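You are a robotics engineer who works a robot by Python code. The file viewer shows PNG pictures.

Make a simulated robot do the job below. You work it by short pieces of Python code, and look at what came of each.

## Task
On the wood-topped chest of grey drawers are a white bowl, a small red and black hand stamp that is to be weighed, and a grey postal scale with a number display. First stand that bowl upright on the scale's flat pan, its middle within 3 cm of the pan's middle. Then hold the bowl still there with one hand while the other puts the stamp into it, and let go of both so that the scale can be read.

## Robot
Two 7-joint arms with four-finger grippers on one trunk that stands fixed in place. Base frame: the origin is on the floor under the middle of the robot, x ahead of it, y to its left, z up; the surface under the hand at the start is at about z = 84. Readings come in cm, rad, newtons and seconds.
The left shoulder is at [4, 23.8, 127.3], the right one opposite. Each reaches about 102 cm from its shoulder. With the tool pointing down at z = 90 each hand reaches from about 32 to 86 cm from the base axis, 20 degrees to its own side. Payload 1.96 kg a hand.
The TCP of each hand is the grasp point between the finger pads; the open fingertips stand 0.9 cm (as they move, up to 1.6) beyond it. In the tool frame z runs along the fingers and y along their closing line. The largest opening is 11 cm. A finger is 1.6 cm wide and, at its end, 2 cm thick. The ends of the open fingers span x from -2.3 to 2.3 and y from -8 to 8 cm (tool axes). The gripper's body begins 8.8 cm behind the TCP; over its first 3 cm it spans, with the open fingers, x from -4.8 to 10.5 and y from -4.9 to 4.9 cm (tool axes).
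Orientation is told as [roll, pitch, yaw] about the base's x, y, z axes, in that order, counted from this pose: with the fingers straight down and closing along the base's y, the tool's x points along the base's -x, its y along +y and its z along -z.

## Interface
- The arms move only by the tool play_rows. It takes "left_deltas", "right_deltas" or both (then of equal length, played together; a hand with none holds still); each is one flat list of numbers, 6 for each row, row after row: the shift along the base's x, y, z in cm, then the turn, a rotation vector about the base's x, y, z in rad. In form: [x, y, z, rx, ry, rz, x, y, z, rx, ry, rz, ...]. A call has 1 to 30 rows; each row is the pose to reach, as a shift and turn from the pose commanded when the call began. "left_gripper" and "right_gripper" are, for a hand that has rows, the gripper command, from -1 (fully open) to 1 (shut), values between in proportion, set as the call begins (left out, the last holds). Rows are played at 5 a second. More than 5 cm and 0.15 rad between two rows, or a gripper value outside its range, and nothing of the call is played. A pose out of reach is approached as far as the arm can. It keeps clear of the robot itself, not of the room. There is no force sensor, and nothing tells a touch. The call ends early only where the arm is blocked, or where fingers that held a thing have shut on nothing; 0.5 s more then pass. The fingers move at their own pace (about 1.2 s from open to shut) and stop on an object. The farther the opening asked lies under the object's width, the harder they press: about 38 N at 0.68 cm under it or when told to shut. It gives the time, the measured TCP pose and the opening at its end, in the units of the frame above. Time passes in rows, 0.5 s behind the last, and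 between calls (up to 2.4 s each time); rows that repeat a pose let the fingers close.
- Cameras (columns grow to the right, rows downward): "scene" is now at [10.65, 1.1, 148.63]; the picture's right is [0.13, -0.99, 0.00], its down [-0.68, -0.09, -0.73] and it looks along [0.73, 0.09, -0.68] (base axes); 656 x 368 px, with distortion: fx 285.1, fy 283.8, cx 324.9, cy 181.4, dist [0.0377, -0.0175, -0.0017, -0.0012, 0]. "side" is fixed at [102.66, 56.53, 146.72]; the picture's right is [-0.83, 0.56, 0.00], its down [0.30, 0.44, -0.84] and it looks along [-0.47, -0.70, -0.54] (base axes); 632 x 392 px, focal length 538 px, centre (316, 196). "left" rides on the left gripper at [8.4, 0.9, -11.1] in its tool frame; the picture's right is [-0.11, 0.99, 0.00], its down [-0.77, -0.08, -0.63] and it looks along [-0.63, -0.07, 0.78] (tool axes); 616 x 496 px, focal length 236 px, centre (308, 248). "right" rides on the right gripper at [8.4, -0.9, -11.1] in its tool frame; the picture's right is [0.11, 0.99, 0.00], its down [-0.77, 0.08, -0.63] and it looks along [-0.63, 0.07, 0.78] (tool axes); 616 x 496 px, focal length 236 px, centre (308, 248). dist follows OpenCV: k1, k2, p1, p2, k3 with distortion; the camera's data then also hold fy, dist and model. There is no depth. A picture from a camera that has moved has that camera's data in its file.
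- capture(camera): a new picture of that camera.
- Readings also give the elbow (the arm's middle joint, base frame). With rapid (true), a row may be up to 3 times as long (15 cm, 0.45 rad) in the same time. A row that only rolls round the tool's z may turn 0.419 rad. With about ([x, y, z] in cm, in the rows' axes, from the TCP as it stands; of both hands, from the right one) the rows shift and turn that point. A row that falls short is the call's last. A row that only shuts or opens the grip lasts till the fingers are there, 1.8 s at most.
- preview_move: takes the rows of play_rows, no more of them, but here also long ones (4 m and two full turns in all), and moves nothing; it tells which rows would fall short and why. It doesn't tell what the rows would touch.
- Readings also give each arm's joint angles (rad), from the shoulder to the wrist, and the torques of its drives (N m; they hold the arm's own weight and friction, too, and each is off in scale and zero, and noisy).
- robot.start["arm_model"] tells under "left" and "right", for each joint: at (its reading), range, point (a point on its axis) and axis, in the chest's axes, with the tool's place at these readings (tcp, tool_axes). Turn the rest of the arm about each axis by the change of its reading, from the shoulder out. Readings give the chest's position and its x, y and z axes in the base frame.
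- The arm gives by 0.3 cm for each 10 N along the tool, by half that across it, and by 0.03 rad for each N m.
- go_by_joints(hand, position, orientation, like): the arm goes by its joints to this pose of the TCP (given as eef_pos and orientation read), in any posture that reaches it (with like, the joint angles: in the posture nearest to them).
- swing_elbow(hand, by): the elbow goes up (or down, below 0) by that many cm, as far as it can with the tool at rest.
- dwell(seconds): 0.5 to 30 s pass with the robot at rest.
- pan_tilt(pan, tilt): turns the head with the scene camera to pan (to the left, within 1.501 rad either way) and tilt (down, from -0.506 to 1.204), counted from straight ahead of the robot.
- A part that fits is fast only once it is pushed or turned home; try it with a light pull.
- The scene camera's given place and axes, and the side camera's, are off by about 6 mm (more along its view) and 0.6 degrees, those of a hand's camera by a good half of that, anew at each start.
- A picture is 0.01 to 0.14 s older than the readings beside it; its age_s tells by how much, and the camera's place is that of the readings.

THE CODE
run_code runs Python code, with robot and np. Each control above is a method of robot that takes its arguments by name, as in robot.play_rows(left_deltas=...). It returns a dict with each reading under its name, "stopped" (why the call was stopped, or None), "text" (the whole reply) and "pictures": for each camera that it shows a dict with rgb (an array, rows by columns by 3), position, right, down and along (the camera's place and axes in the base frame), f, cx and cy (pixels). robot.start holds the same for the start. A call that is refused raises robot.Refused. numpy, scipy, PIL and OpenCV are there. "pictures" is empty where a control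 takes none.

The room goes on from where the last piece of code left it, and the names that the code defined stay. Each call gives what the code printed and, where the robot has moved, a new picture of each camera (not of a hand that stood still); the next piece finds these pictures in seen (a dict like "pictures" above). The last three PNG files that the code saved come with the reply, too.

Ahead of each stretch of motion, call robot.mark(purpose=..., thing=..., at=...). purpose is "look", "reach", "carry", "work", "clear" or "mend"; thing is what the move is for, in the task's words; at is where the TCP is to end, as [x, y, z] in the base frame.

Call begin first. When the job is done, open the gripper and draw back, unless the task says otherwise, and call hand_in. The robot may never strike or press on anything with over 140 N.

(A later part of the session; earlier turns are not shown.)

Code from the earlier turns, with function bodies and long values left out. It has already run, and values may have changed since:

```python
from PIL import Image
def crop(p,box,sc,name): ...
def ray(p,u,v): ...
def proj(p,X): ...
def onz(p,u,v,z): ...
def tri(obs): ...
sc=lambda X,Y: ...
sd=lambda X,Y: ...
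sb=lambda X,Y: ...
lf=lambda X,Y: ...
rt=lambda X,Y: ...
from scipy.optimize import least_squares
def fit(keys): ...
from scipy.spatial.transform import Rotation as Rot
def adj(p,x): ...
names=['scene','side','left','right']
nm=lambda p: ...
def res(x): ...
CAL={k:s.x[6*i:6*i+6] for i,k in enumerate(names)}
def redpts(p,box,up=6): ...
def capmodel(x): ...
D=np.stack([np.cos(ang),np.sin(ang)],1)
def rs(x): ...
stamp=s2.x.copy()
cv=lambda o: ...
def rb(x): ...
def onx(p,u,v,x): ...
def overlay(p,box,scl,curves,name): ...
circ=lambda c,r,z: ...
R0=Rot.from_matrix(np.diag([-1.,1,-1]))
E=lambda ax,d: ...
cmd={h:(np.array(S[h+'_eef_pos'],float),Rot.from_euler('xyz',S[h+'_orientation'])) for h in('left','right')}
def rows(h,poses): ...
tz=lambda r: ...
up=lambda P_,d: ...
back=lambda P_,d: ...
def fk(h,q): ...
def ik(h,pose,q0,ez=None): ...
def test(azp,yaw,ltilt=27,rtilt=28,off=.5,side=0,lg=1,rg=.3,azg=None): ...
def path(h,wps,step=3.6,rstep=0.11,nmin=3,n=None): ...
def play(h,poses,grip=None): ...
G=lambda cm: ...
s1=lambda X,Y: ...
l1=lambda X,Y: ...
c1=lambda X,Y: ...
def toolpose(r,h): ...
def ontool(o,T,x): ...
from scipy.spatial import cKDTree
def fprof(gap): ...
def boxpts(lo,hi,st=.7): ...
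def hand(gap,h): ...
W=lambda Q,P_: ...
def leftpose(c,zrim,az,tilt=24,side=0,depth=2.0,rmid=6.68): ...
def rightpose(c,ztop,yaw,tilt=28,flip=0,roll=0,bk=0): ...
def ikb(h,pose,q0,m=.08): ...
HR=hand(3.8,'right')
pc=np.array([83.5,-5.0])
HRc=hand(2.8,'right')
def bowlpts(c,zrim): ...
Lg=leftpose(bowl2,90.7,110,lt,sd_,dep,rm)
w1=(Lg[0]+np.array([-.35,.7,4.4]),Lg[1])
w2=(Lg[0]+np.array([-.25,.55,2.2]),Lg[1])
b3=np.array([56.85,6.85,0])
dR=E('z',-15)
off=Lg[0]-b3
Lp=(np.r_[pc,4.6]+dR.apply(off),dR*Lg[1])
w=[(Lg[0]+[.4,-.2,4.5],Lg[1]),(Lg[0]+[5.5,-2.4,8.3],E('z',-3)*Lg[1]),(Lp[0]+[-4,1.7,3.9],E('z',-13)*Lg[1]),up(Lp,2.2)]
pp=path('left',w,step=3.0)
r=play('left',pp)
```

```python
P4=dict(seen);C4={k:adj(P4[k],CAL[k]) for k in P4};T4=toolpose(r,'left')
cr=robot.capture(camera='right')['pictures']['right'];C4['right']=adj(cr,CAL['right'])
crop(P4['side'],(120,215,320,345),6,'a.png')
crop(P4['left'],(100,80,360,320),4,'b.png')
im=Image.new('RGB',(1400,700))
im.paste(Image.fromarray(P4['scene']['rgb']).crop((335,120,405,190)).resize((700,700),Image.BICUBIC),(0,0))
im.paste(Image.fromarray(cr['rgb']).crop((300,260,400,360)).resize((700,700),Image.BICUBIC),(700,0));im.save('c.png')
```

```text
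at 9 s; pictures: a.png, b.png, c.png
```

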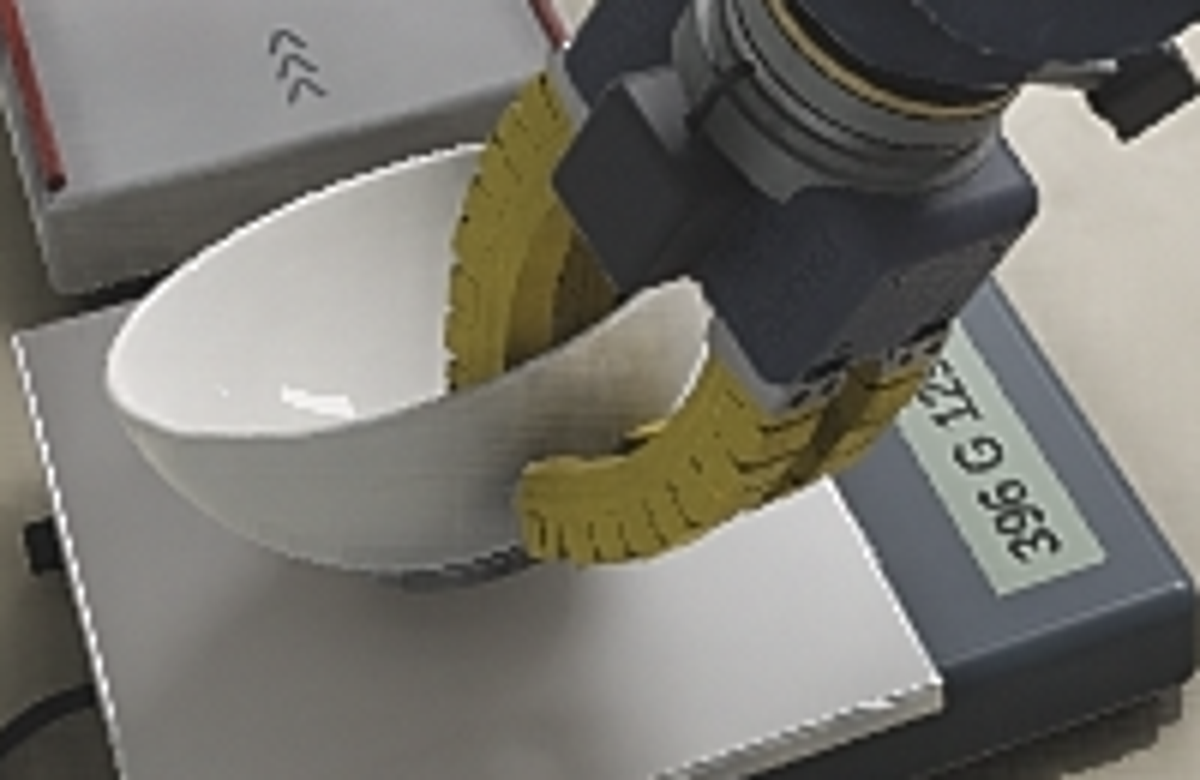

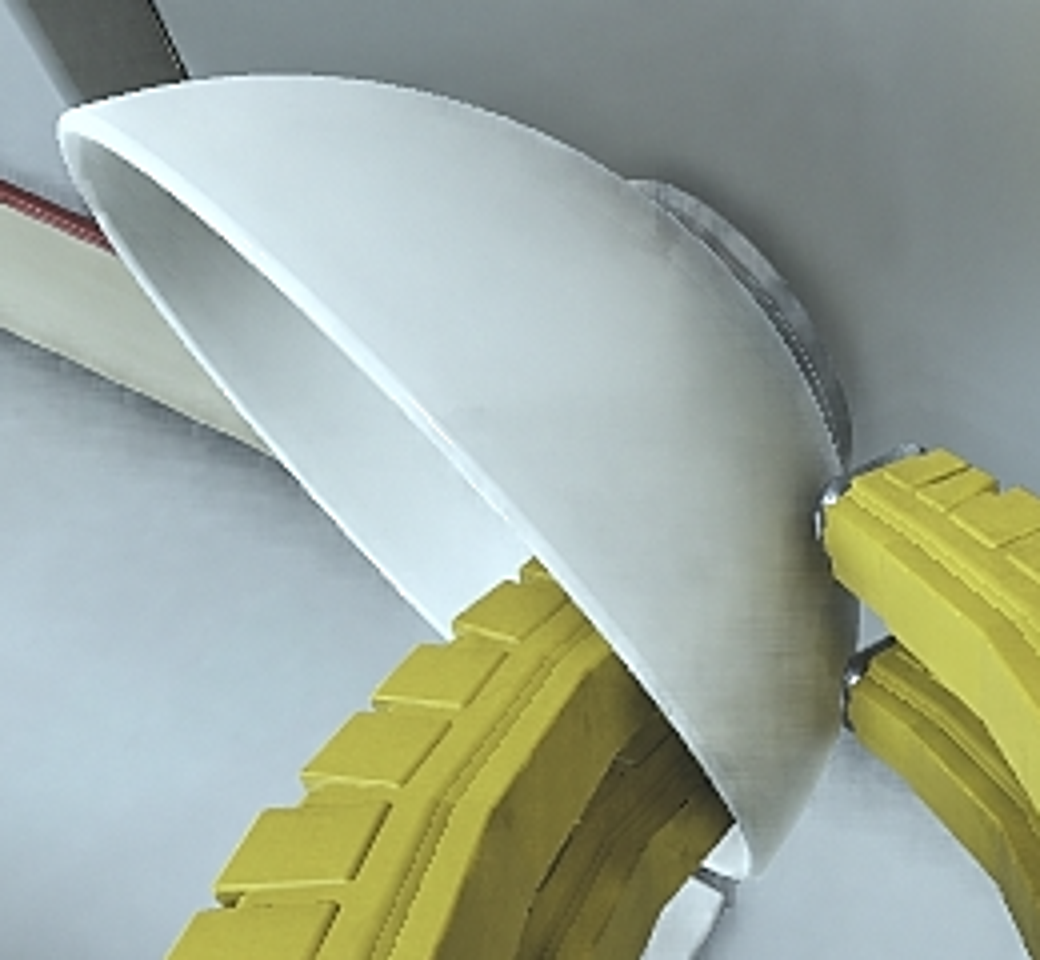

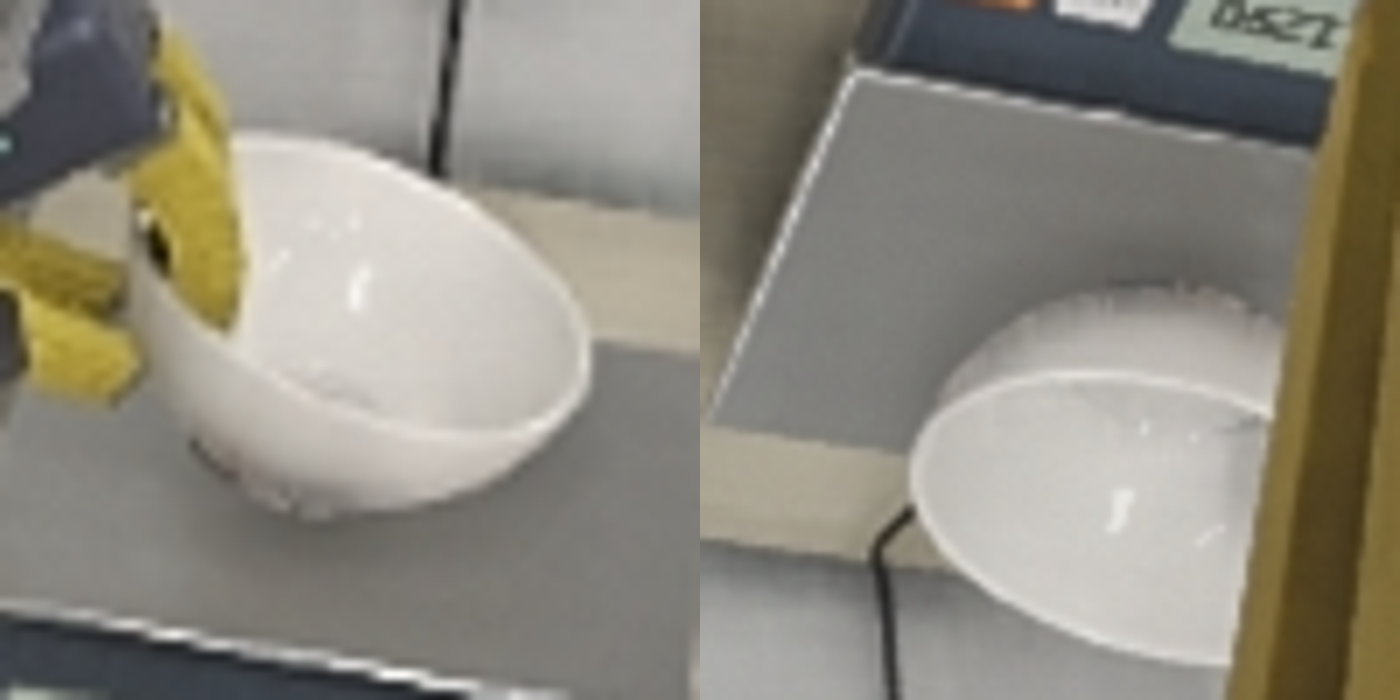

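```python
s4=lambda X,Y:(C4['side'],120+X/6,215+Y/6)
l4=lambda X,Y:(C4['left'],100+X/4,80+Y/4)
c4=lambda X,Y:(C4['scene'],335+X/10,120+Y/10)
r4=lambda X,Y:(C4['right'],300+(X-700)/7,260+Y/7)
obs=[s4(*q) for q in [(110,385),(140,320),(220,252),(330,190),(450,150),(150,424),(240,437),(340,424),(440,396),(540,352),(620,305)]]+[l4(*q) for q in [(66,135),(80,122),(150,160),(250,240),(350,335),(450,450),(550,575),(650,705),(730,815),(745,865),(100,215),(170,320),(250,420),(350,535),(440,628)]]+[c4(*q) for q in [(260,140),(350,152),(450,197),(530,258),(580,330),(575,395),(510,433),(420,435),(320,405),(230,352),(160,285)]]+[r4(*q) for q in [(915,470),(945,412),(1020,380),(1100,374),(1200,388),(1265,408),(945,545),(1020,605),(1120,648),(1210,661)]]
def fitrim(obs,x0):
    tt=np.linspace(0,2*np.pi,1500)
    def f(x):
        Rr=Rot.from_rotvec([x[3],x[4],0]);Q=Rr.apply(np.stack([7.35*np.cos(tt),7.35*np.sin(tt),0*tt],1))+x[:3]
        out=[]
        for o in obs:
            a,d=ray(*o);k=np.linalg.norm(np.cross(Q-a,d),axis=1).argmin();t=Q[(k+1)%1499]-Q[k-1 if k else -2];n=np.cross(t,d);n/=np.linalg.norm(n)
            out.append((Q[k]-a)@n)
        return out
    s=least_squares(f,x0,diff_step=1e-4,x_scale=[1,1,1,.1,.1]);return s.x,np.std(s.fun)
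x4,e=fitrim(obs,[84,-5,95,.3,.1]);print(x4.round(3),e,np.degrees(np.hypot(*x4[3:])))
Rb=Rot.from_rotvec([x4[3],x4[4],0]);n=Rb.apply([0,0,1]);foot=x4[:3]-6.65*n;print('n',n,'foot',foot,'lowest',foot[2]-3.5*np.hypot(*n[:2]))
print('TCP in bowl frame',Rb.inv().apply(T4[0]-x4[:3]),'tool axes in bowl frame',(Rb.inv()*T4[1]).as_matrix().T.round(2))
overlay(C4['left'],(100,80,360,320),4,[(Rb.apply(circ([0,0],r_,z))+x4[:3],(255,0,0)) for r_,z in[(7.35,0),(3.5,-6.65)]],'b.png')
overlay(C4['side'],(120,195,340,345),5,[(T4[1].apply(hand(1.0,'left')[:126])+T4[0],(255,0,0))],'a.png')
```

```text
[ 8.3694e+01 -4.6330e+00  9.6490e+01  2.8900e-01  6.7000e-02] 0.17447255713330667 16.988066144220927
n [ 0.06631129 -0.28454805  0.95636563] foot [83.25345837 -2.74067228 90.13023925] lowest 89.1076354526555
TCP in bowl frame [-0.90886078  6.29700502 -2.68949325] tool axes in bowl frame [[-0.93 -0.28 -0.24]
 [-0.03  0.72 -0.69]
 [ 0.36 -0.64 -0.68]]
at 9 s; pictures: b.png, a.png
```

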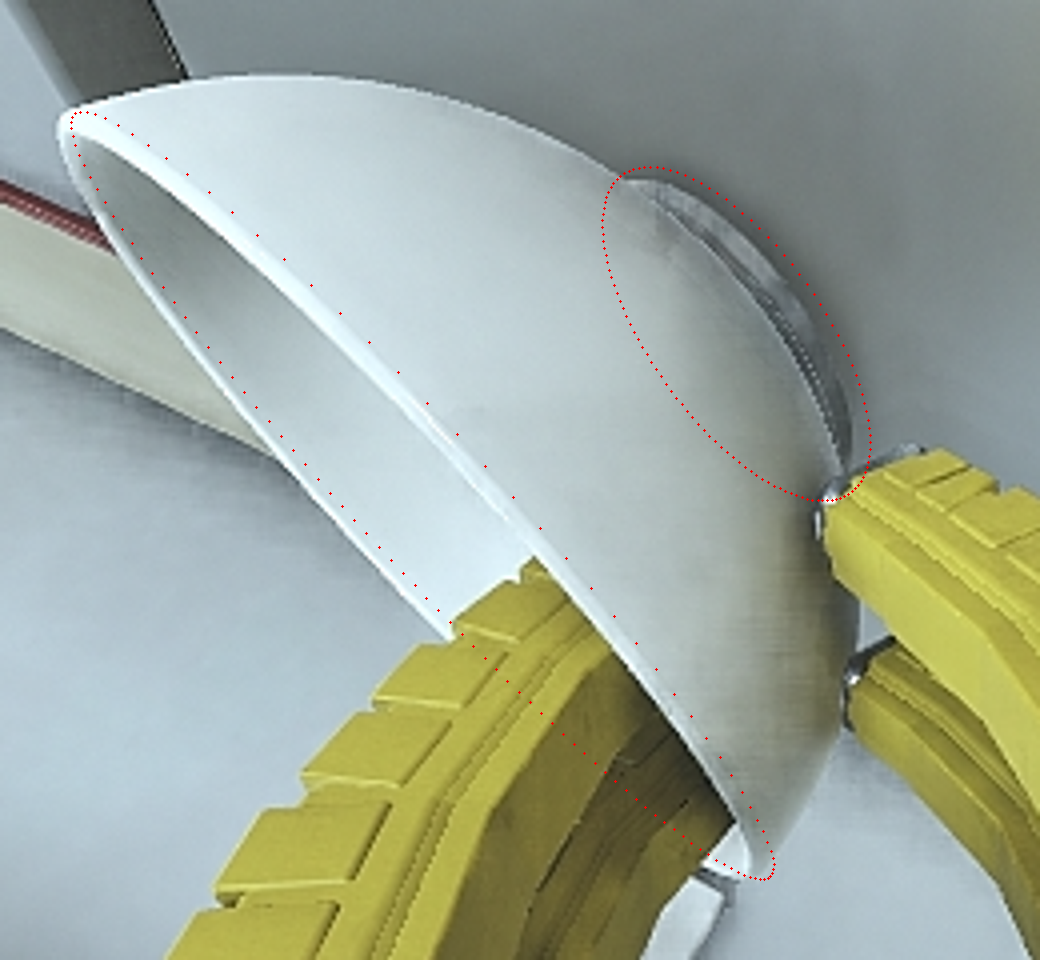

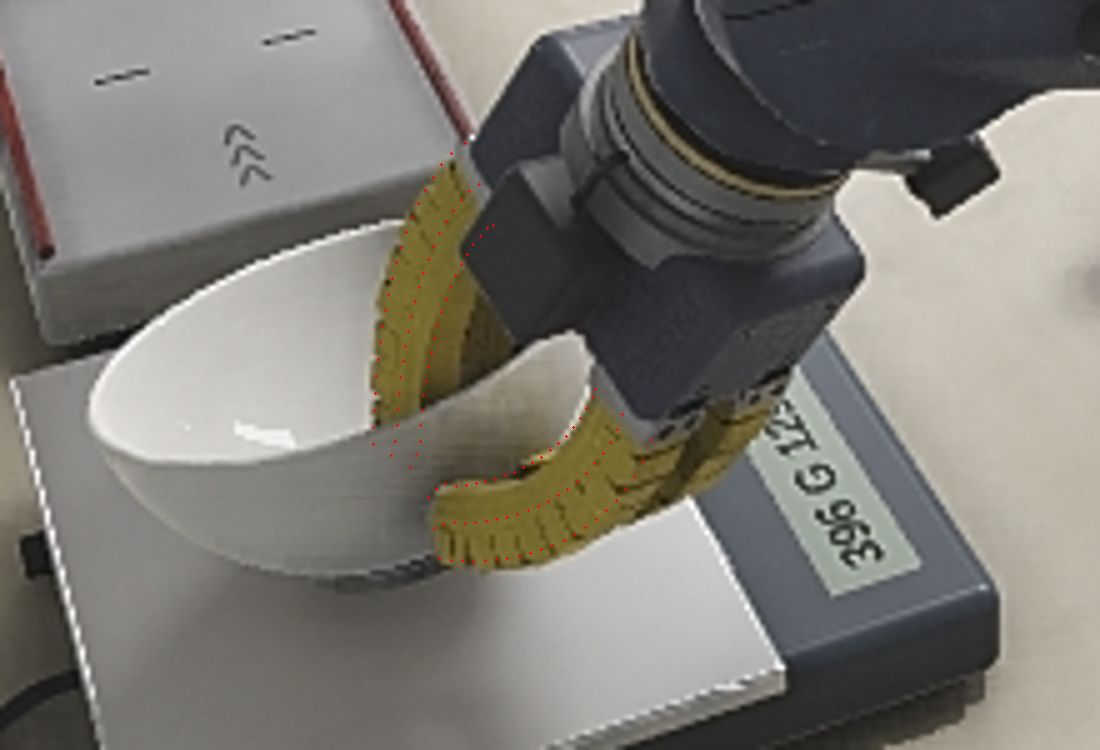

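```python
def fitrim(obs,x0):
    tt=np.linspace(0,2*np.pi,4000,endpoint=False)
    Q0=np.stack([7.35*np.cos(tt),7.35*np.sin(tt),0*tt],1);T0=np.stack([-np.sin(tt),np.cos(tt),0*tt],1)
    def f(x):
        Rr=Rot.from_rotvec([x[3],x[4],0]);Q=Rr.apply(Q0)+x[:3];TT=Rr.apply(T0)
        out=[]
        for o in obs:
            a,d=ray(*o);k=np.linalg.norm(np.cross(Q-a,d),axis=1).argmin();n=np.cross(TT[k],d);n/=np.linalg.norm(n)
            out.append((Q[k]-a)@n)
        return out
    s=least_squares(f,x0,x_scale=[1,1,1,.1,.1]);return s.x,np.std(s.fun),s.fun
for x0 in ([84,-5,95,.3,.1],[83.7,-4.8,96.5,.33,.1],[83.7,-5,96.2,.36,.12]):
    x4,e,fun=fitrim(obs,x0);print(x4.round(3),e,np.degrees(np.hypot(*x4[3:])))
print(fun.round(2))
Rb=Rot.from_rotvec([x4[3],x4[4],0]);n=Rb.apply([0,0,1]);foot=x4[:3]-6.65*n;print('n',n,'foot',foot,'lowest',foot[2]-3.4*np.hypot(*n[:2]))
print('TCP in bowl frame',Rb.inv().apply(T4[0]-x4[:3]),'tool axes in bowl frame',(Rb.inv()*T4[1]).as_matrix().T.round(2))
overlay(C4['left'],(100,80,360,320),4,[(Rb.apply(circ([0,0],r_,z))+x4[:3],(255,0,0)) for r_,z in[(7.35,0),(3.4,-6.65)]],'b.png')
```

```text
[ 8.3695e+01 -4.6330e+00  9.6490e+01  2.8900e-01  6.7000e-02] 0.1744853977601985 16.987711485311017
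[ 8.3695e+01 -4.6330e+00  9.6490e+01  2.8900e-01  6.7000e-02] 0.1744853998830332 16.98771142610332
[ 8.3695e+01 -4.6330e+00  9.6490e+01  2.8900e-01  6.7000e-02] 0.1744853986765381 16.98771149188265
[ 0.4  -0.01 -0.17 -0.11 -0.13  0.34  0.2   0.08  0.   -0.1  -0.14  0.07
 -0.07 -0.12 -0.09 -0.08 -0.15 -0.24 -0.29 -0.28 -0.17  0.16  0.24  0.27
  0.3   0.26 -0.12  0.01 -0.05 -0.11 -0.13 -0.1   0.09  0.26  0.29  0.25
  0.26  0.    0.11  0.13  0.13  0.14  0.16  0.01  0.02  0.07 -0.06]
n [ 0.06630419 -0.28454362  0.95636744] foot [83.25362902 -2.74105295 90.13000616] lowest 89.13663973776973
TCP in bowl frame [-0.90900891  6.29741685 -2.68935394] tool axes in bowl frame [[-0.93 -0.28 -0.24]
 [-0.03  0.72 -0.69]
 [ 0.36 -0.64 -0.68]]
at 9 s; pictures: b.png
```

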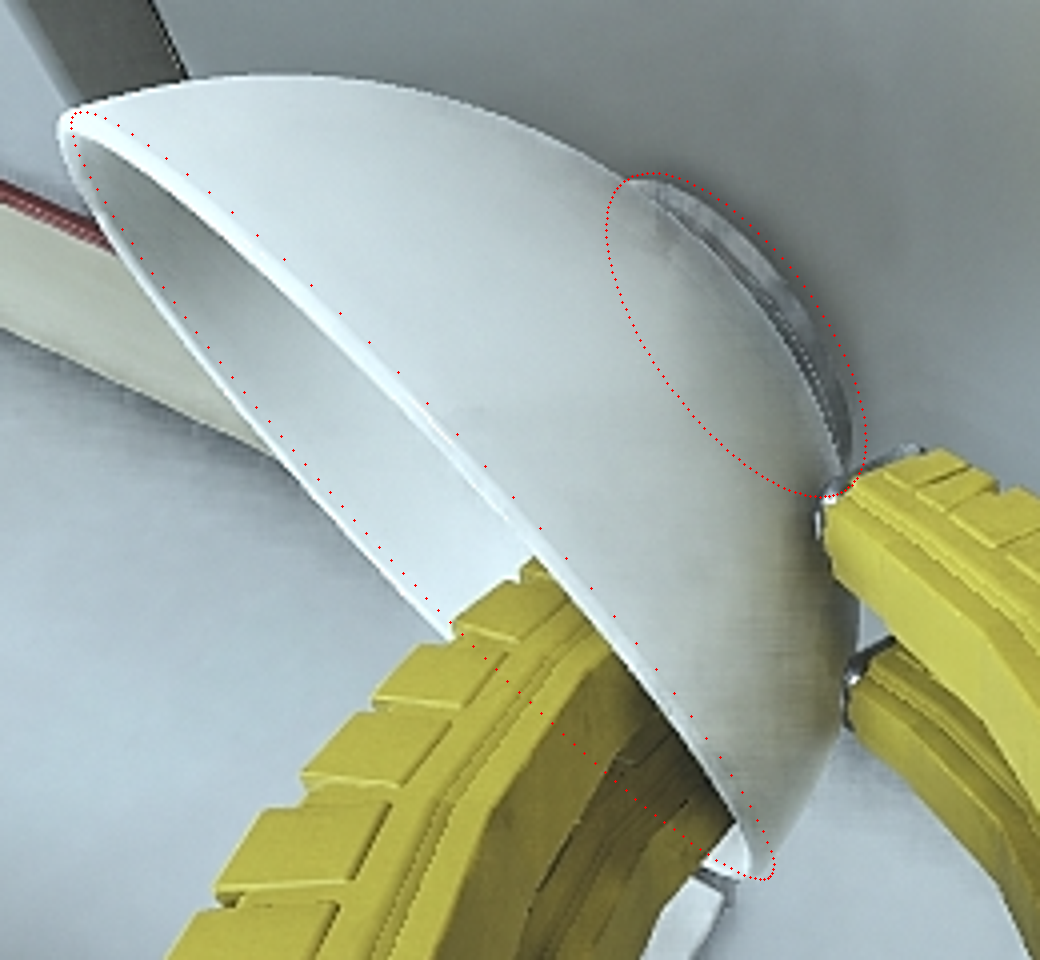

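```python
ax=-np.array([x4[3],x4[4],0]);ax/=np.linalg.norm(ax)
rot=lambda d:Rot.from_rotvec(ax*np.radians(d))*cmd['left'][1]
p0=cmd['left'][0];p1=np.array([pc[0]-.75,pc[1]+6.55,93.1])
fr=[.1,.3,.55,.78,.93,1,1,1];fxy=[.03,.17,.42,.7,.9,1,1,1];fz=[.02,.1,.28,.48,.66,.82,.94,1]
pp=[(np.r_[p0[:2]+(p1-p0)[:2]*b,p0[2]+(p1[2]-p0[2])*c],rot(15*a)) for a,b,c in zip(fr,fxy,fz)]
t=robot.preview_move(left_deltas=rows('left',pp))['text'];print(t)
if 'every row' in t:
    robot.mark(purpose='carry',thing='white bowl',at=[float(v) for v in p1])
    r=play('left',pp)
```

```text
every row is in reach
stopped: None
cmd [82.75  1.55 93.1 ] [-0.757 -0.243  0.283]
time_s: 10.8
left_eef_pos: [82.73, 1.65, 93.14]
left_orientation: [-0.765, -0.239, 0.284]
left_finger_gap: 1.05
left_joint angles: [1.232, 0.284, -1.353, 0.932, -1.71, 0.895, -2.761]
left_joint torques: [26.5, -1.71, 10.13, 6.32, -0.15, -0.47, -0.39]
left_elbow: [45.31, 33.1, 113.93]
right_eef_pos: [48.54, -20.44, 111.92]
right_orientation: [0.003, 0.001, -0.003]
right_finger_gap: 11.0
right_joint angles: [1.7, 0.789, -1.524, 2.108, -2.089, 2.014, -2.482]
right_joint torques: [18.54, 0.95, 8.5, -3.4, -0.19, 0.42, -0.03]
right_elbow: [37.04, -53.16, 131.94]
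left joints allow a turn about the tool's z of: [0.175, -6.109]
chest position: [0.04, 0.07, 127.33]
chest axes: [[1.0, 0.0001, 0.0], [-0.0001, 1.0, -0.0001], [0.0, 0.0001, 1.0]]
head pan, tilt: [0.126, 0.749]
at 11 s; pictures: scene, left, side
```

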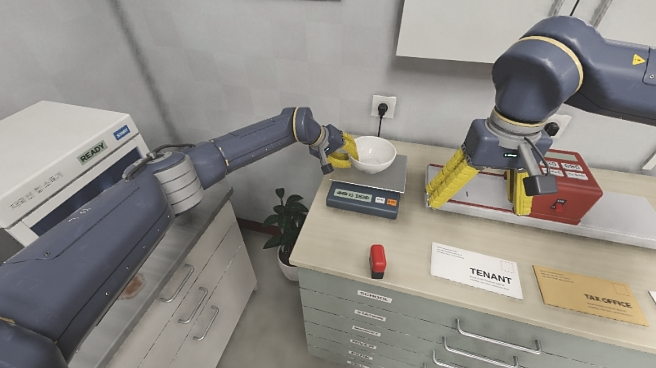

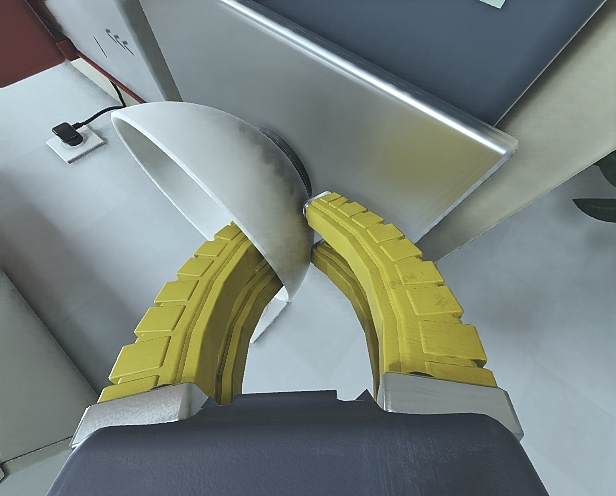

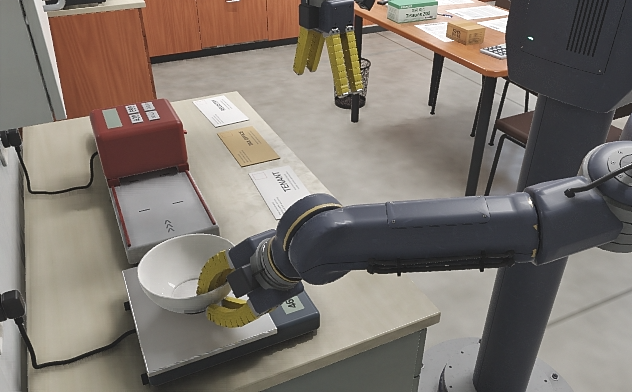

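```python
def caps():
    return {k:adj(robot.capture(camera=k)['pictures'][k],CAL[k]) for k in names}
C5=caps();T5=toolpose(r,'left')
crop(C5['side'],(120,215,320,345),6,'a.png')
crop(C5['left'],(100,80,360,320),4,'b.png')
im=Image.new('RGB',(1400,900))
im.paste(Image.fromarray(C5['scene']['rgb']).crop((335,120,405,210)).resize((700,900),Image.BICUBIC),(0,0))
im.paste(Image.fromarray(C5['right']['rgb']).crop((300,260,400,360)).resize((700,700),Image.BICUBIC),(700,0));im.save('c.png')
```

```text
at 11 s; pictures: a.png, b.png, c.png
```

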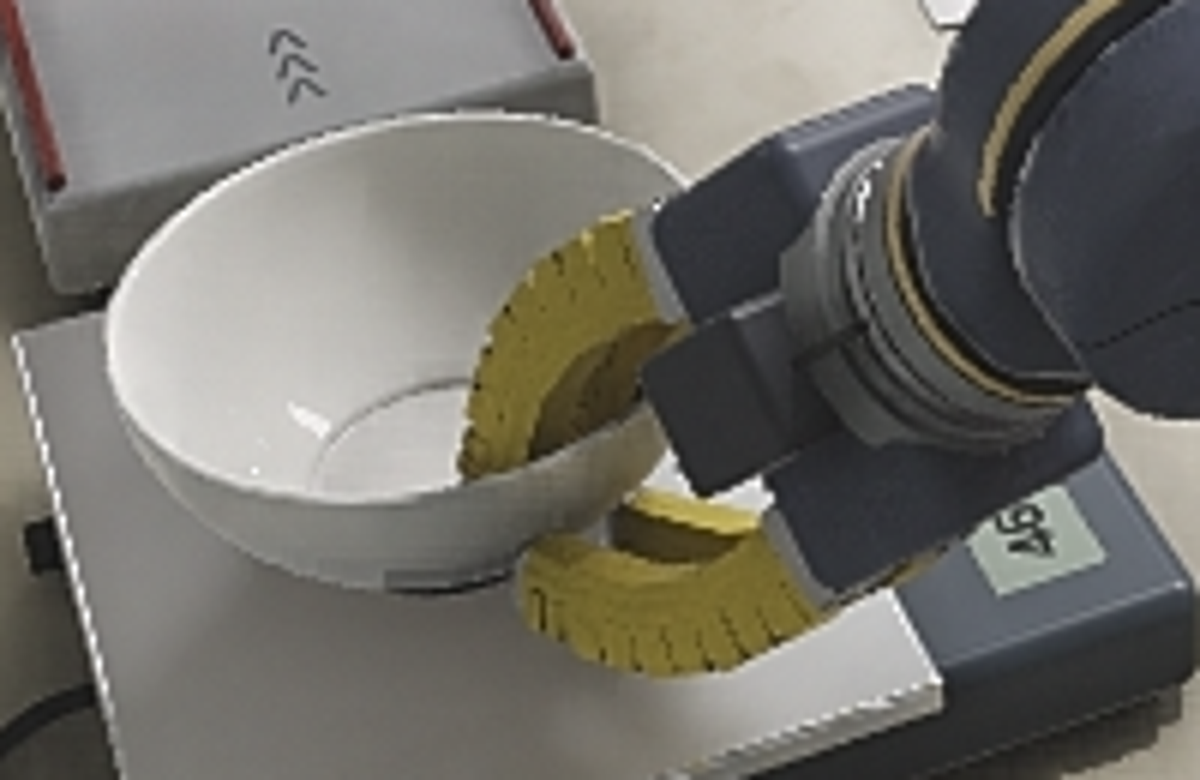

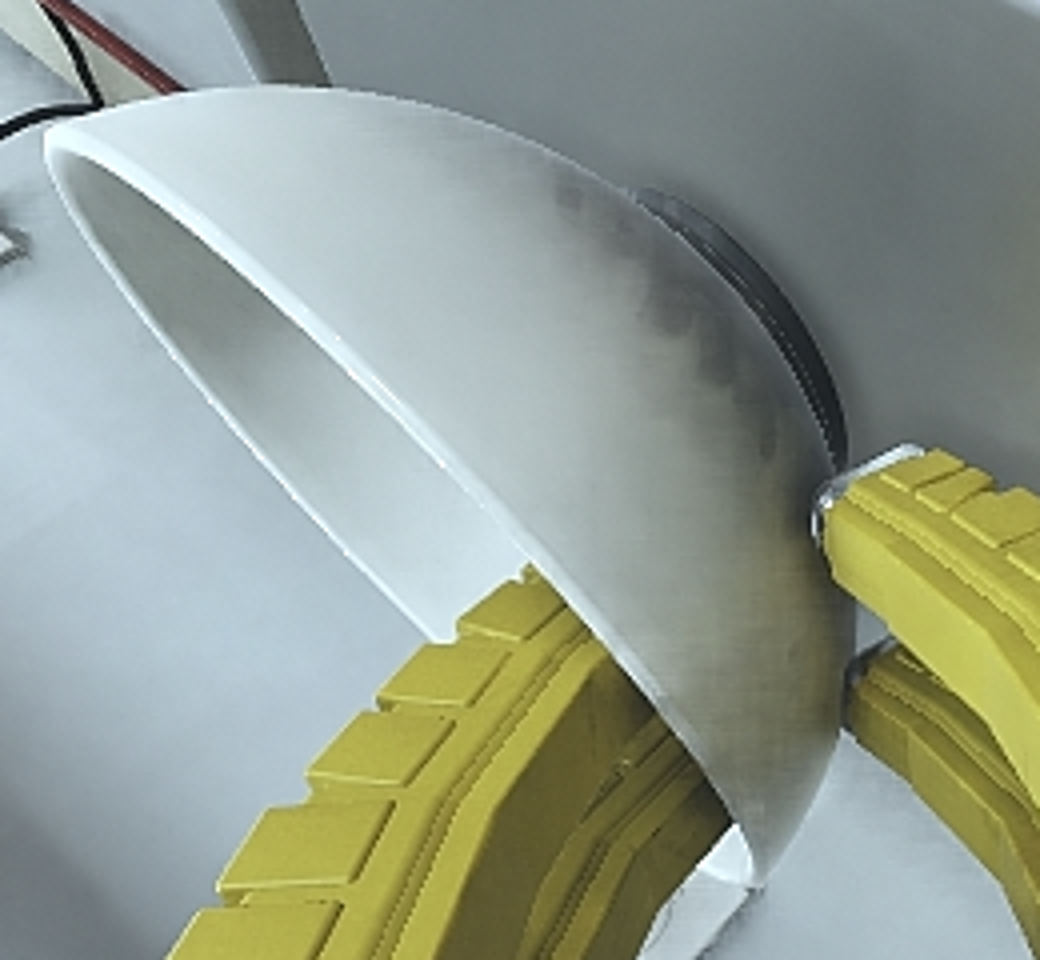

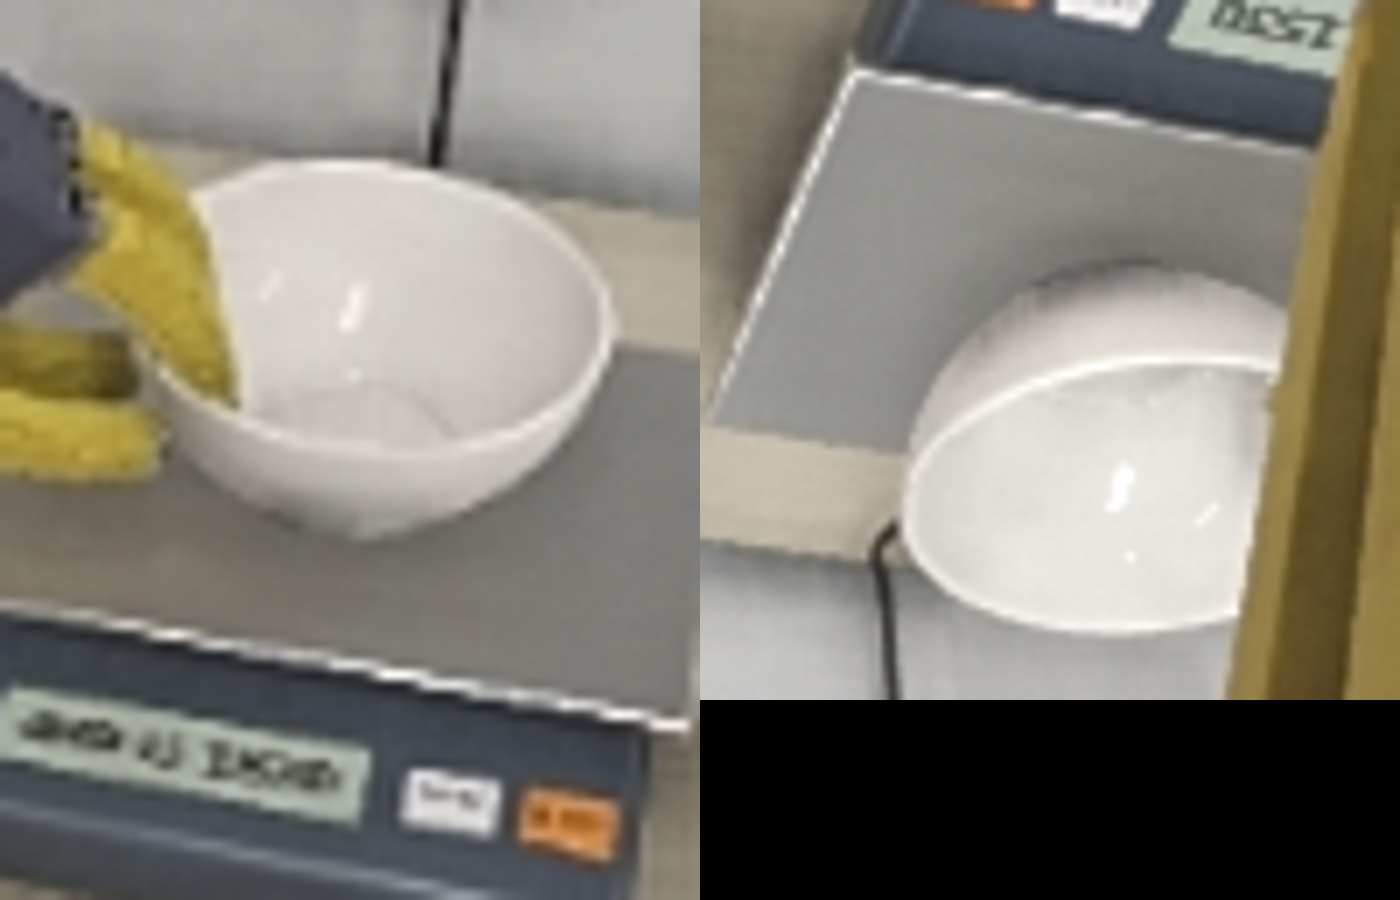

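```python
C4=C5
o_s=[s4(*q) for q in [(111,345),(135,280),(205,203),(320,140),(460,117),(580,130),(670,175),(130,415),(200,473),(330,502),(440,490),(540,462),(630,415)]]
o_l=[l4(*q) for q in [(52,150),(66,140),(150,180),(250,255),(350,355),(450,470),(550,585),(650,700),(735,815),(757,880),(90,235),(170,355),(250,448),(350,555),(425,633)]]
o_c=[c4(*q) for q in [(215,195),(300,168),(400,168),(500,198),(575,255),(607,325),(575,395),(490,440),(380,452),(280,435),(200,400),(150,355)]]
o_r=[r4(*q) for q in [(908,515),(935,455),(1020,392),(1110,363),(1200,358),(1265,368),(935,572),(1020,617),(1120,631),(1220,618)]]
for ob in (o_s+o_l+o_c+o_r,o_s+o_c+o_r,o_l,o_s+o_c):
    x5,e,fun=fitrim(ob,[83.5,-5,95.4,0,0]);print(x5.round(3).tolist(),round(e,2),np.degrees(np.hypot(*x5[3:])).round(1))
x5=fitrim(o_s+o_l+o_c+o_r,[83.5,-5,95.4,0,0])[0]
bot=[s4(*q) for q in [(312,480),(335,435),(390,397),(455,381)]]+[c4(*q) for q in [(350,384),(400,392),(435,415),(445,438)]]
print(least_squares(lambda x:[np.hypot(*(onz(*o,x[2])[:2]-x[:2]))-3.4 for o in bot],[83.5,-5,89.6]).x)
print('inner finger outer',[ontool(s4(*q),T5,-2.3)[1:].tolist() for q in [(457,465),(468,390),(492,320),(555,252),(630,210)]])
Lnow=(T5[0],T5[1]*R0.inv());QL=W(hand(.8,'left'),Lnow);tr=cKDTree(QL)
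u=np.array([np.cos(np.radians(100)),np.sin(np.radians(100))])
for z in np.arange(91,102,1.): 
    m=(abs(QL[:,2]-z)<.5);print(z,((QL[m,:2]-x5[:2])@u).min().round(2) if m.any() else None,end='; ')
print()
for yaw in (7,14,20):
    print(yaw,[(ro,[round(float(tr.query(W(H,rightpose(x5[:2]-.4*u,96,yaw,24,0,ro)))[0].min()),2) for H in(HRc,HR)]) for ro in(0,4,8,12)])
```

```text
[83.721, -4.691, 95.702, 0.003, 0.008] 0.14 0.5
[83.823, -4.706, 95.554, 0.006, 0.0] 0.09 0.3
[83.703, -4.941, 95.866, 0.007, -0.005] 0.04 0.5
[83.837, -4.799, 95.49, 0.007, 0.001] 0.08 0.4
[83.79625511 -4.85468816 89.69828413]
inner finger outer [[-2.04, 0.74], [-3.4, -0.9], [-4.46, -2.87], [-4.96, -6.04], [-4.81, -9.04]]
91.0 6.8; 92.0 6.47; 93.0 4.18; 94.0 4.23; 95.0 4.39; 96.0 4.61; 97.0 4.89; 98.0 5.25; 99.0 5.68; 100.0 6.17; 101.0 6.68; 
7 [(0, [0.55, 0.25]), (4, [0.69, 0.42]), (8, [0.84, 0.49]), (12, [0.98, 0.62])]
14 [(0, [0.91, 0.62]), (4, [1.09, 0.71]), (8, [1.21, 0.83]), (12, [1.31, 0.8])]
20 [(0, [1.15, 0.79]), (4, [1.34, 0.97]), (8, [1.48, 1.04]), (12, [1.55, 1.05])]
at 11 s; pictures: none, as the robot has not moved
```

```python
bc=np.array([83.78,-4.82])
for ro,tilt,yaw in [(5,26,16),(5,26,19),(5,26,22),(5,28,20),(5,28,23),(7,26,19),(7,26,22),(3,28,22),(3,28,25)]:
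    Rg=rightpose(stamp,90.5,7.3,tilt,0,ro); Rp=rightpose(bc-.4*u,96.2,yaw,tilt,0,ro)
    Rr=[back(Rg,7),Rg,up(Rg,13),up(Rp,8),Rp,back(Rp,10)]
    print(ro,tilt,yaw,[round(float(tr.query(W(H,Rp))[0].min()),2) for H in(HRc,HR)],robot.preview_move(right_deltas=rows('right',Rr))['text'][:150])
```

```text
5 26 16 [1.35, 0.98] every row is in reach
5 26 19 [1.51, 1.12] every row is in reach
5 26 22 [1.61, 1.19] every row is in reach
5 28 20 [1.52, 1.14] every row is in reach
5 28 23 [1.64, 1.19] every row is in reach
7 26 19 [1.56, 1.14] every row is in reach
7 26 22 [1.69, 1.24] right hand would fall short: row 4, 5 (row 4: joint 7 at its end (1 is at the shoulder); short by 0.3 cm and 0.0 rad; another posture of the arm reach
3 28 22 [1.54, 1.12] every row is in reach
3 28 25 [1.52, 1.06] every row is in reach
at 11 s; pictures: scene, side
```

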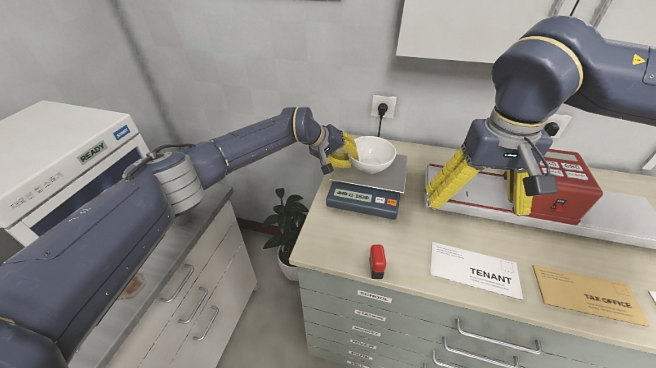

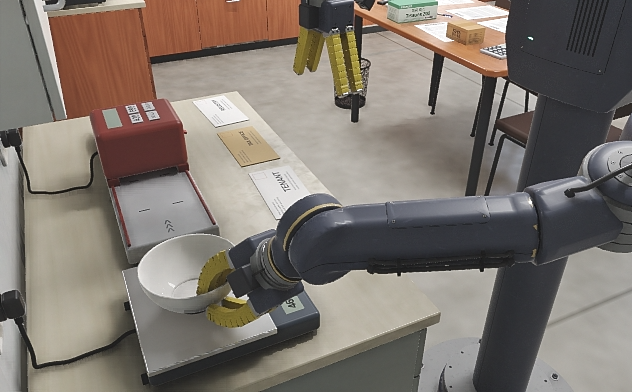

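```python
Rg=rightpose(stamp,90.65,7.3,26,0,4,.15);print(Rg[0])
pp=path('right',[(back(Rg,11)[0]+[1,-1.5,0],Rg[1]),back(Rg,5.5)])
t=robot.preview_move(right_deltas=rows('right',pp))['text'];print(t)
if 'every row' in t:
    robot.mark(purpose='reach',thing='red and black hand stamp',at=[float(v) for v in Rg[0]])
    r=play('right',pp,G(6))
```

```text
[49.76616317 -7.06522727 89.12932093]
every row is in reach
stopped: None
cmd [47.42 -7.71 94.06] [ 0.078 -0.453  0.093]
time_s: 12.9
left_eef_pos: [82.62, 1.53, 93.12]
left_orientation: [-0.763, -0.239, 0.284]
left_finger_gap: 1.05
left_joint angles: [1.232, 0.283, -1.354, 0.932, -1.71, 0.895, -2.761]
left_joint torques: [27.1, 0.17, 10.63, 5.4, -0.22, -0.82, -0.37]
left_elbow: [45.31, 33.1, 113.93]
right_eef_pos: [47.64, -7.52, 94.26]
right_orientation: [0.072, -0.453, 0.098]
right_finger_gap: 6.08
right_joint angles: [1.456, 0.532, -1.857, 2.318, -2.857, 1.686, -1.859]
right_joint torques: [17.03, 1.64, 7.22, 1.47, -0.43, -0.08, 0.0]
right_elbow: [43.55, -43.57, 121.6]
right joints allow a turn about the tool's z of: [4.887, -1.92]
chest position: [0.05, 0.07, 127.33]
chest axes: [[1.0, -0.0001, -0.0001], [0.0001, 1.0, -0.0001], [0.0001, 0.0001, 1.0]]
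head pan, tilt: [0.126, 0.749]
at 13 s; pictures: scene, right, side
```

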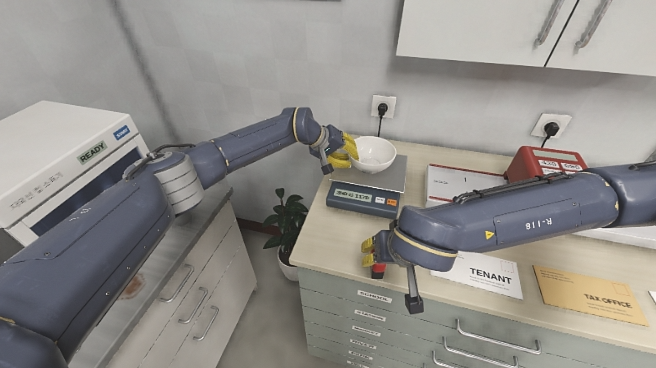

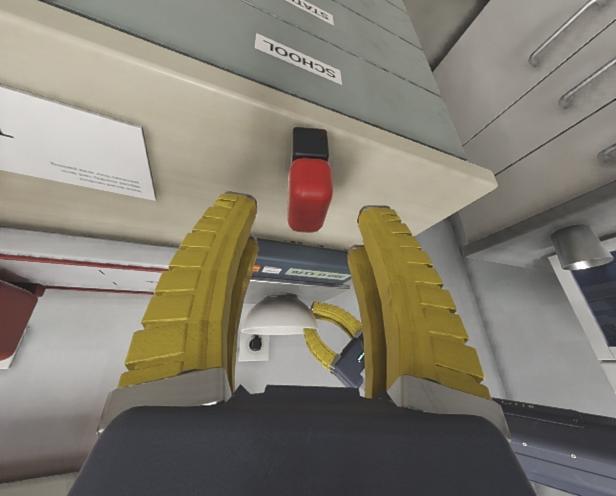

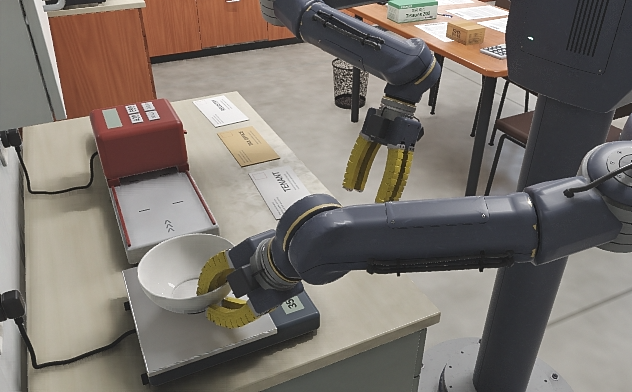

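```python
c=robot.capture(camera='right');pr=c['pictures']['right'];print(pr['position'],seen['right']['position'])
T6=toolpose(r,'right')
for nm_,p in(('raw',pr),('cal',adj(pr,CAL['right']))):
    rp=redpts(p,(275,145,345,245))
    f=lambda x:list((proj(p,capmodel(np.r_[x[:3],stamp[3:5],stamp[5:7]+x[3],stamp[7]]))@D.T).max(0)-(rp@D.T).max(0))+[x[3]*10]
    s6=least_squares(f,np.r_[stamp[:3],0]);print(nm_,s6.x.round(2),np.degrees(s6.x[2]).round(1),np.std(s6.fun).round(2))
    print([ontool((p,*q),T6,2.3).tolist() for q in[(256,203),(359,214),(222,367),(403,373)]])
    print([onz(p,*q,84.05).round(2).tolist() for q in[(293,127),(327,130)]])
overlay(adj(pr,CAL['right']),(200,110,420,350),4,[(capmodel(stamp),(0,255,0))],'a.png')
```

```text
[ 35.38 -10.41 100.35] [ 35.38 -10.41 100.35]
raw [50.23 -6.83  0.12  0.07] 6.6 0.35
[[2.3, -3.01, 0.23], [2.3, 2.55, 0.09], [2.3, -2.4, -8.28], [2.3, 2.33, -8.21]]
[[47.95, -8.45, 84.05], [47.65, -5.78, 84.05]]
cal [49.88 -6.95  0.12  0.22] 6.6 0.51
[[2.3, -3.17, 0.36], [2.3, 2.65, 0.23], [2.3, -2.52, -8.55], [2.3, 2.43, -8.47]]
[[47.69, -8.57, 84.05], [47.38, -5.86, 84.05]]
at 13 s; pictures: a.png
```

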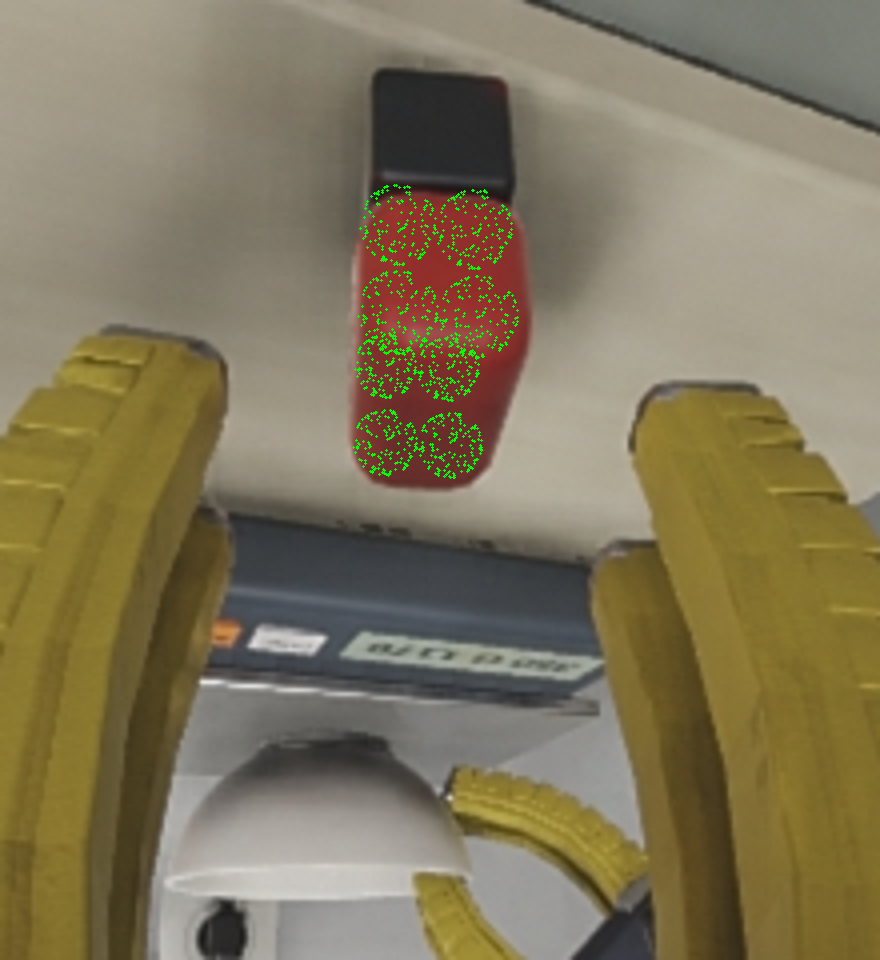

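```python
Rg=rightpose([50.0,-6.87],90.65,6.8,26,0,4,.15)
robot.mark(purpose='reach',thing='red and black hand stamp',at=[float(v) for v in Rg[0]])
r=play('right',path('right',[Rg],n=5))
if r['stopped'] is None and np.linalg.norm(np.array(r['right_eef_pos'])-Rg[0])<.5:
    r=play('right',[Rg],1)
```

```text
stopped: None
cmd [49.77 -6.91 89.13] [ 0.078 -0.453  0.085]
time_s: 14.3
left_eef_pos: [82.62, 1.53, 93.12]
left_orientation: [-0.763, -0.239, 0.281]
left_finger_gap: 1.05
left_joint angles: [1.232, 0.283, -1.354, 0.932, -1.71, 0.895, -2.761]
left_joint torques: [27.28, 0.5, 10.67, 6.32, -0.16, -0.69, -0.32]
left_elbow: [45.31, 33.1, 113.93]
right_eef_pos: [49.94, -6.89, 89.11]
right_orientation: [0.072, -0.449, 0.089]
right_finger_gap: 6.08
right_joint angles: [1.464, 0.478, -1.995, 2.19, -2.855, 1.508, -1.745]
right_joint torques: [19.08, 2.49, 7.39, 1.46, -0.66, 0.3, 0.19]
right_elbow: [44.3, -41.69, 121.46]
right joints allow a turn about the tool's z of: [4.712, -1.92]
chest position: [0.04, 0.06, 127.33]
chest axes: [[1.0, 0.0, 0.0], [0.0, 1.0, 0.0], [0.0, 0.0, 1.0]]
head pan, tilt: [0.126, 0.749]
stopped: None
cmd [49.77 -6.91 89.13] [ 0.078 -0.453  0.085]
time_s: 15.2
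left_eef_pos: [82.61, 1.53, 93.12]
left_orientation: [-0.763, -0.239, 0.281]
left_finger_gap: 1.05
left_joint angles: [1.232, 0.283, -1.354, 0.932, -1.71, 0.895, -2.761]
left_joint torques: [27.15, 0.84, 10.91, 6.26, -0.14, -0.65, -0.35]
left_elbow: [45.31, 33.1, 113.93]
right_eef_pos: [49.91, -6.86, 89.42]
right_orientation: [0.072, -0.449, 0.089]
right_finger_gap: 2.72
right_joint angles: [1.468, 0.478, -1.995, 2.194, -2.854, 1.513, -1.745]
right_joint torques: [18.88, 2.6, 6.77, 1.13, -0.61, 0.18, 0.06]
right_elbow: [44.11, -41.79, 121.66]
right joints allow a turn about the tool's z of: [4.712, -1.92]
chest position: [0.02, 0.06, 127.33]
chest axes: [[1.0, 0.0, 0.0001], [0.0, 1.0, 0.0], [-0.0001, 0.0, 1.0]]
head pan, tilt: [0.126, 0.749]
at 15 s; pictures: scene, right, side
```

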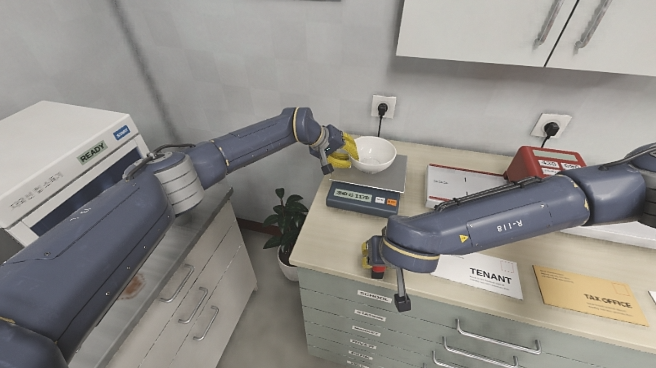

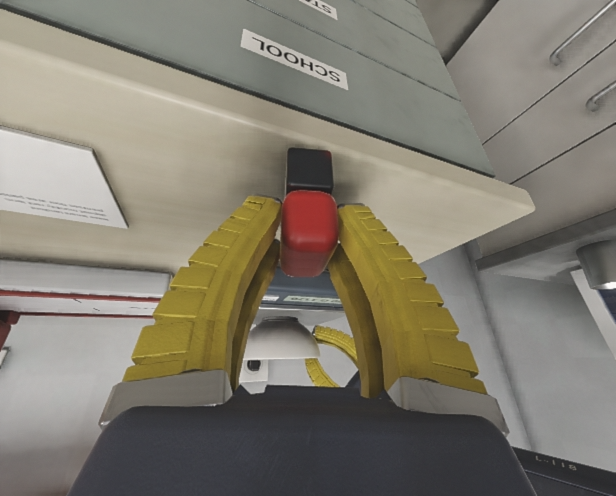

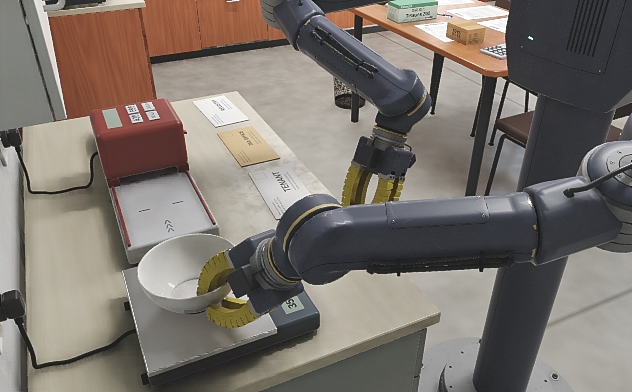

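```python
P7=dict(seen);T7=toolpose(r,'right')
Rp=rightpose(bc-.4*u,96.5,21,26,0,4,.1);print(Rp[0])
Rz=lambda d:E('z',d)*Rg[1]
w=[(Rg[0]+[.4,0,4],Rg[1]),(np.array([58,-7,101.]),Rz(3)),(np.array([72,-6.8,104.3]),Rz(10)),(np.array([81,-6.3,103.8]),Rz(14)),(Rp[0]+[0,-.7,6.3],Rp[1])]
pp=path('right',w,step=3.3)
print([round(float(tr.query(W(HRc,p))[0].min()),1) for p in pp])
t=robot.preview_move(right_deltas=rows('right',pp+[Rp]))['text'];print(t)
if 'every row' in t:
    robot.mark(purpose='carry',thing='red and black hand stamp',at=[float(v) for v in Rp[0]])
    r=play('right',pp)
```

```text
[83.67874398 -5.29288601 94.97932093]
[20.6, 19.7, 18.2, 16.1, 13.8, 12.0, 10.6, 9.7, 9.5, 7.5, 6.1, 5.6, 5.2, 4.6, 4.2]
every row is in reach
stopped: None
cmd [ 83.68  -5.99 101.28] [ 0.078 -0.453  0.333]
time_s: 18.7
left_eef_pos: [82.62, 1.53, 93.12]
left_orientation: [-0.761, -0.239, 0.281]
left_finger_gap: 1.05
left_joint angles: [1.232, 0.283, -1.354, 0.932, -1.71, 0.895, -2.761]
left_joint torques: [27.15, 0.27, 10.6, 6.03, -0.23, -0.69, -0.41]
left_elbow: [45.31, 33.1, 113.93]
right_eef_pos: [83.64, -5.85, 101.23]
right_orientation: [0.076, -0.455, 0.329]
right_finger_gap: 2.63
right_joint angles: [1.569, 0.248, -1.751, 1.005, -1.916, 1.14, -3.0]
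right_joint torques: [27.1, 2.6, 7.45, -3.47, -0.25, -0.38, 0.09]
right_elbow: [47.72, -31.67, 126.7]
right joints allow a turn about the tool's z of: [6.283, 0.0]
chest position: [0.04, 0.06, 127.33]
chest axes: [[1.0, -0.0001, 0.0], [0.0001, 1.0, 0.0], [0.0, 0.0, 1.0]]
head pan, tilt: [0.126, 0.749]
at 19 s; pictures: scene, right, side
```

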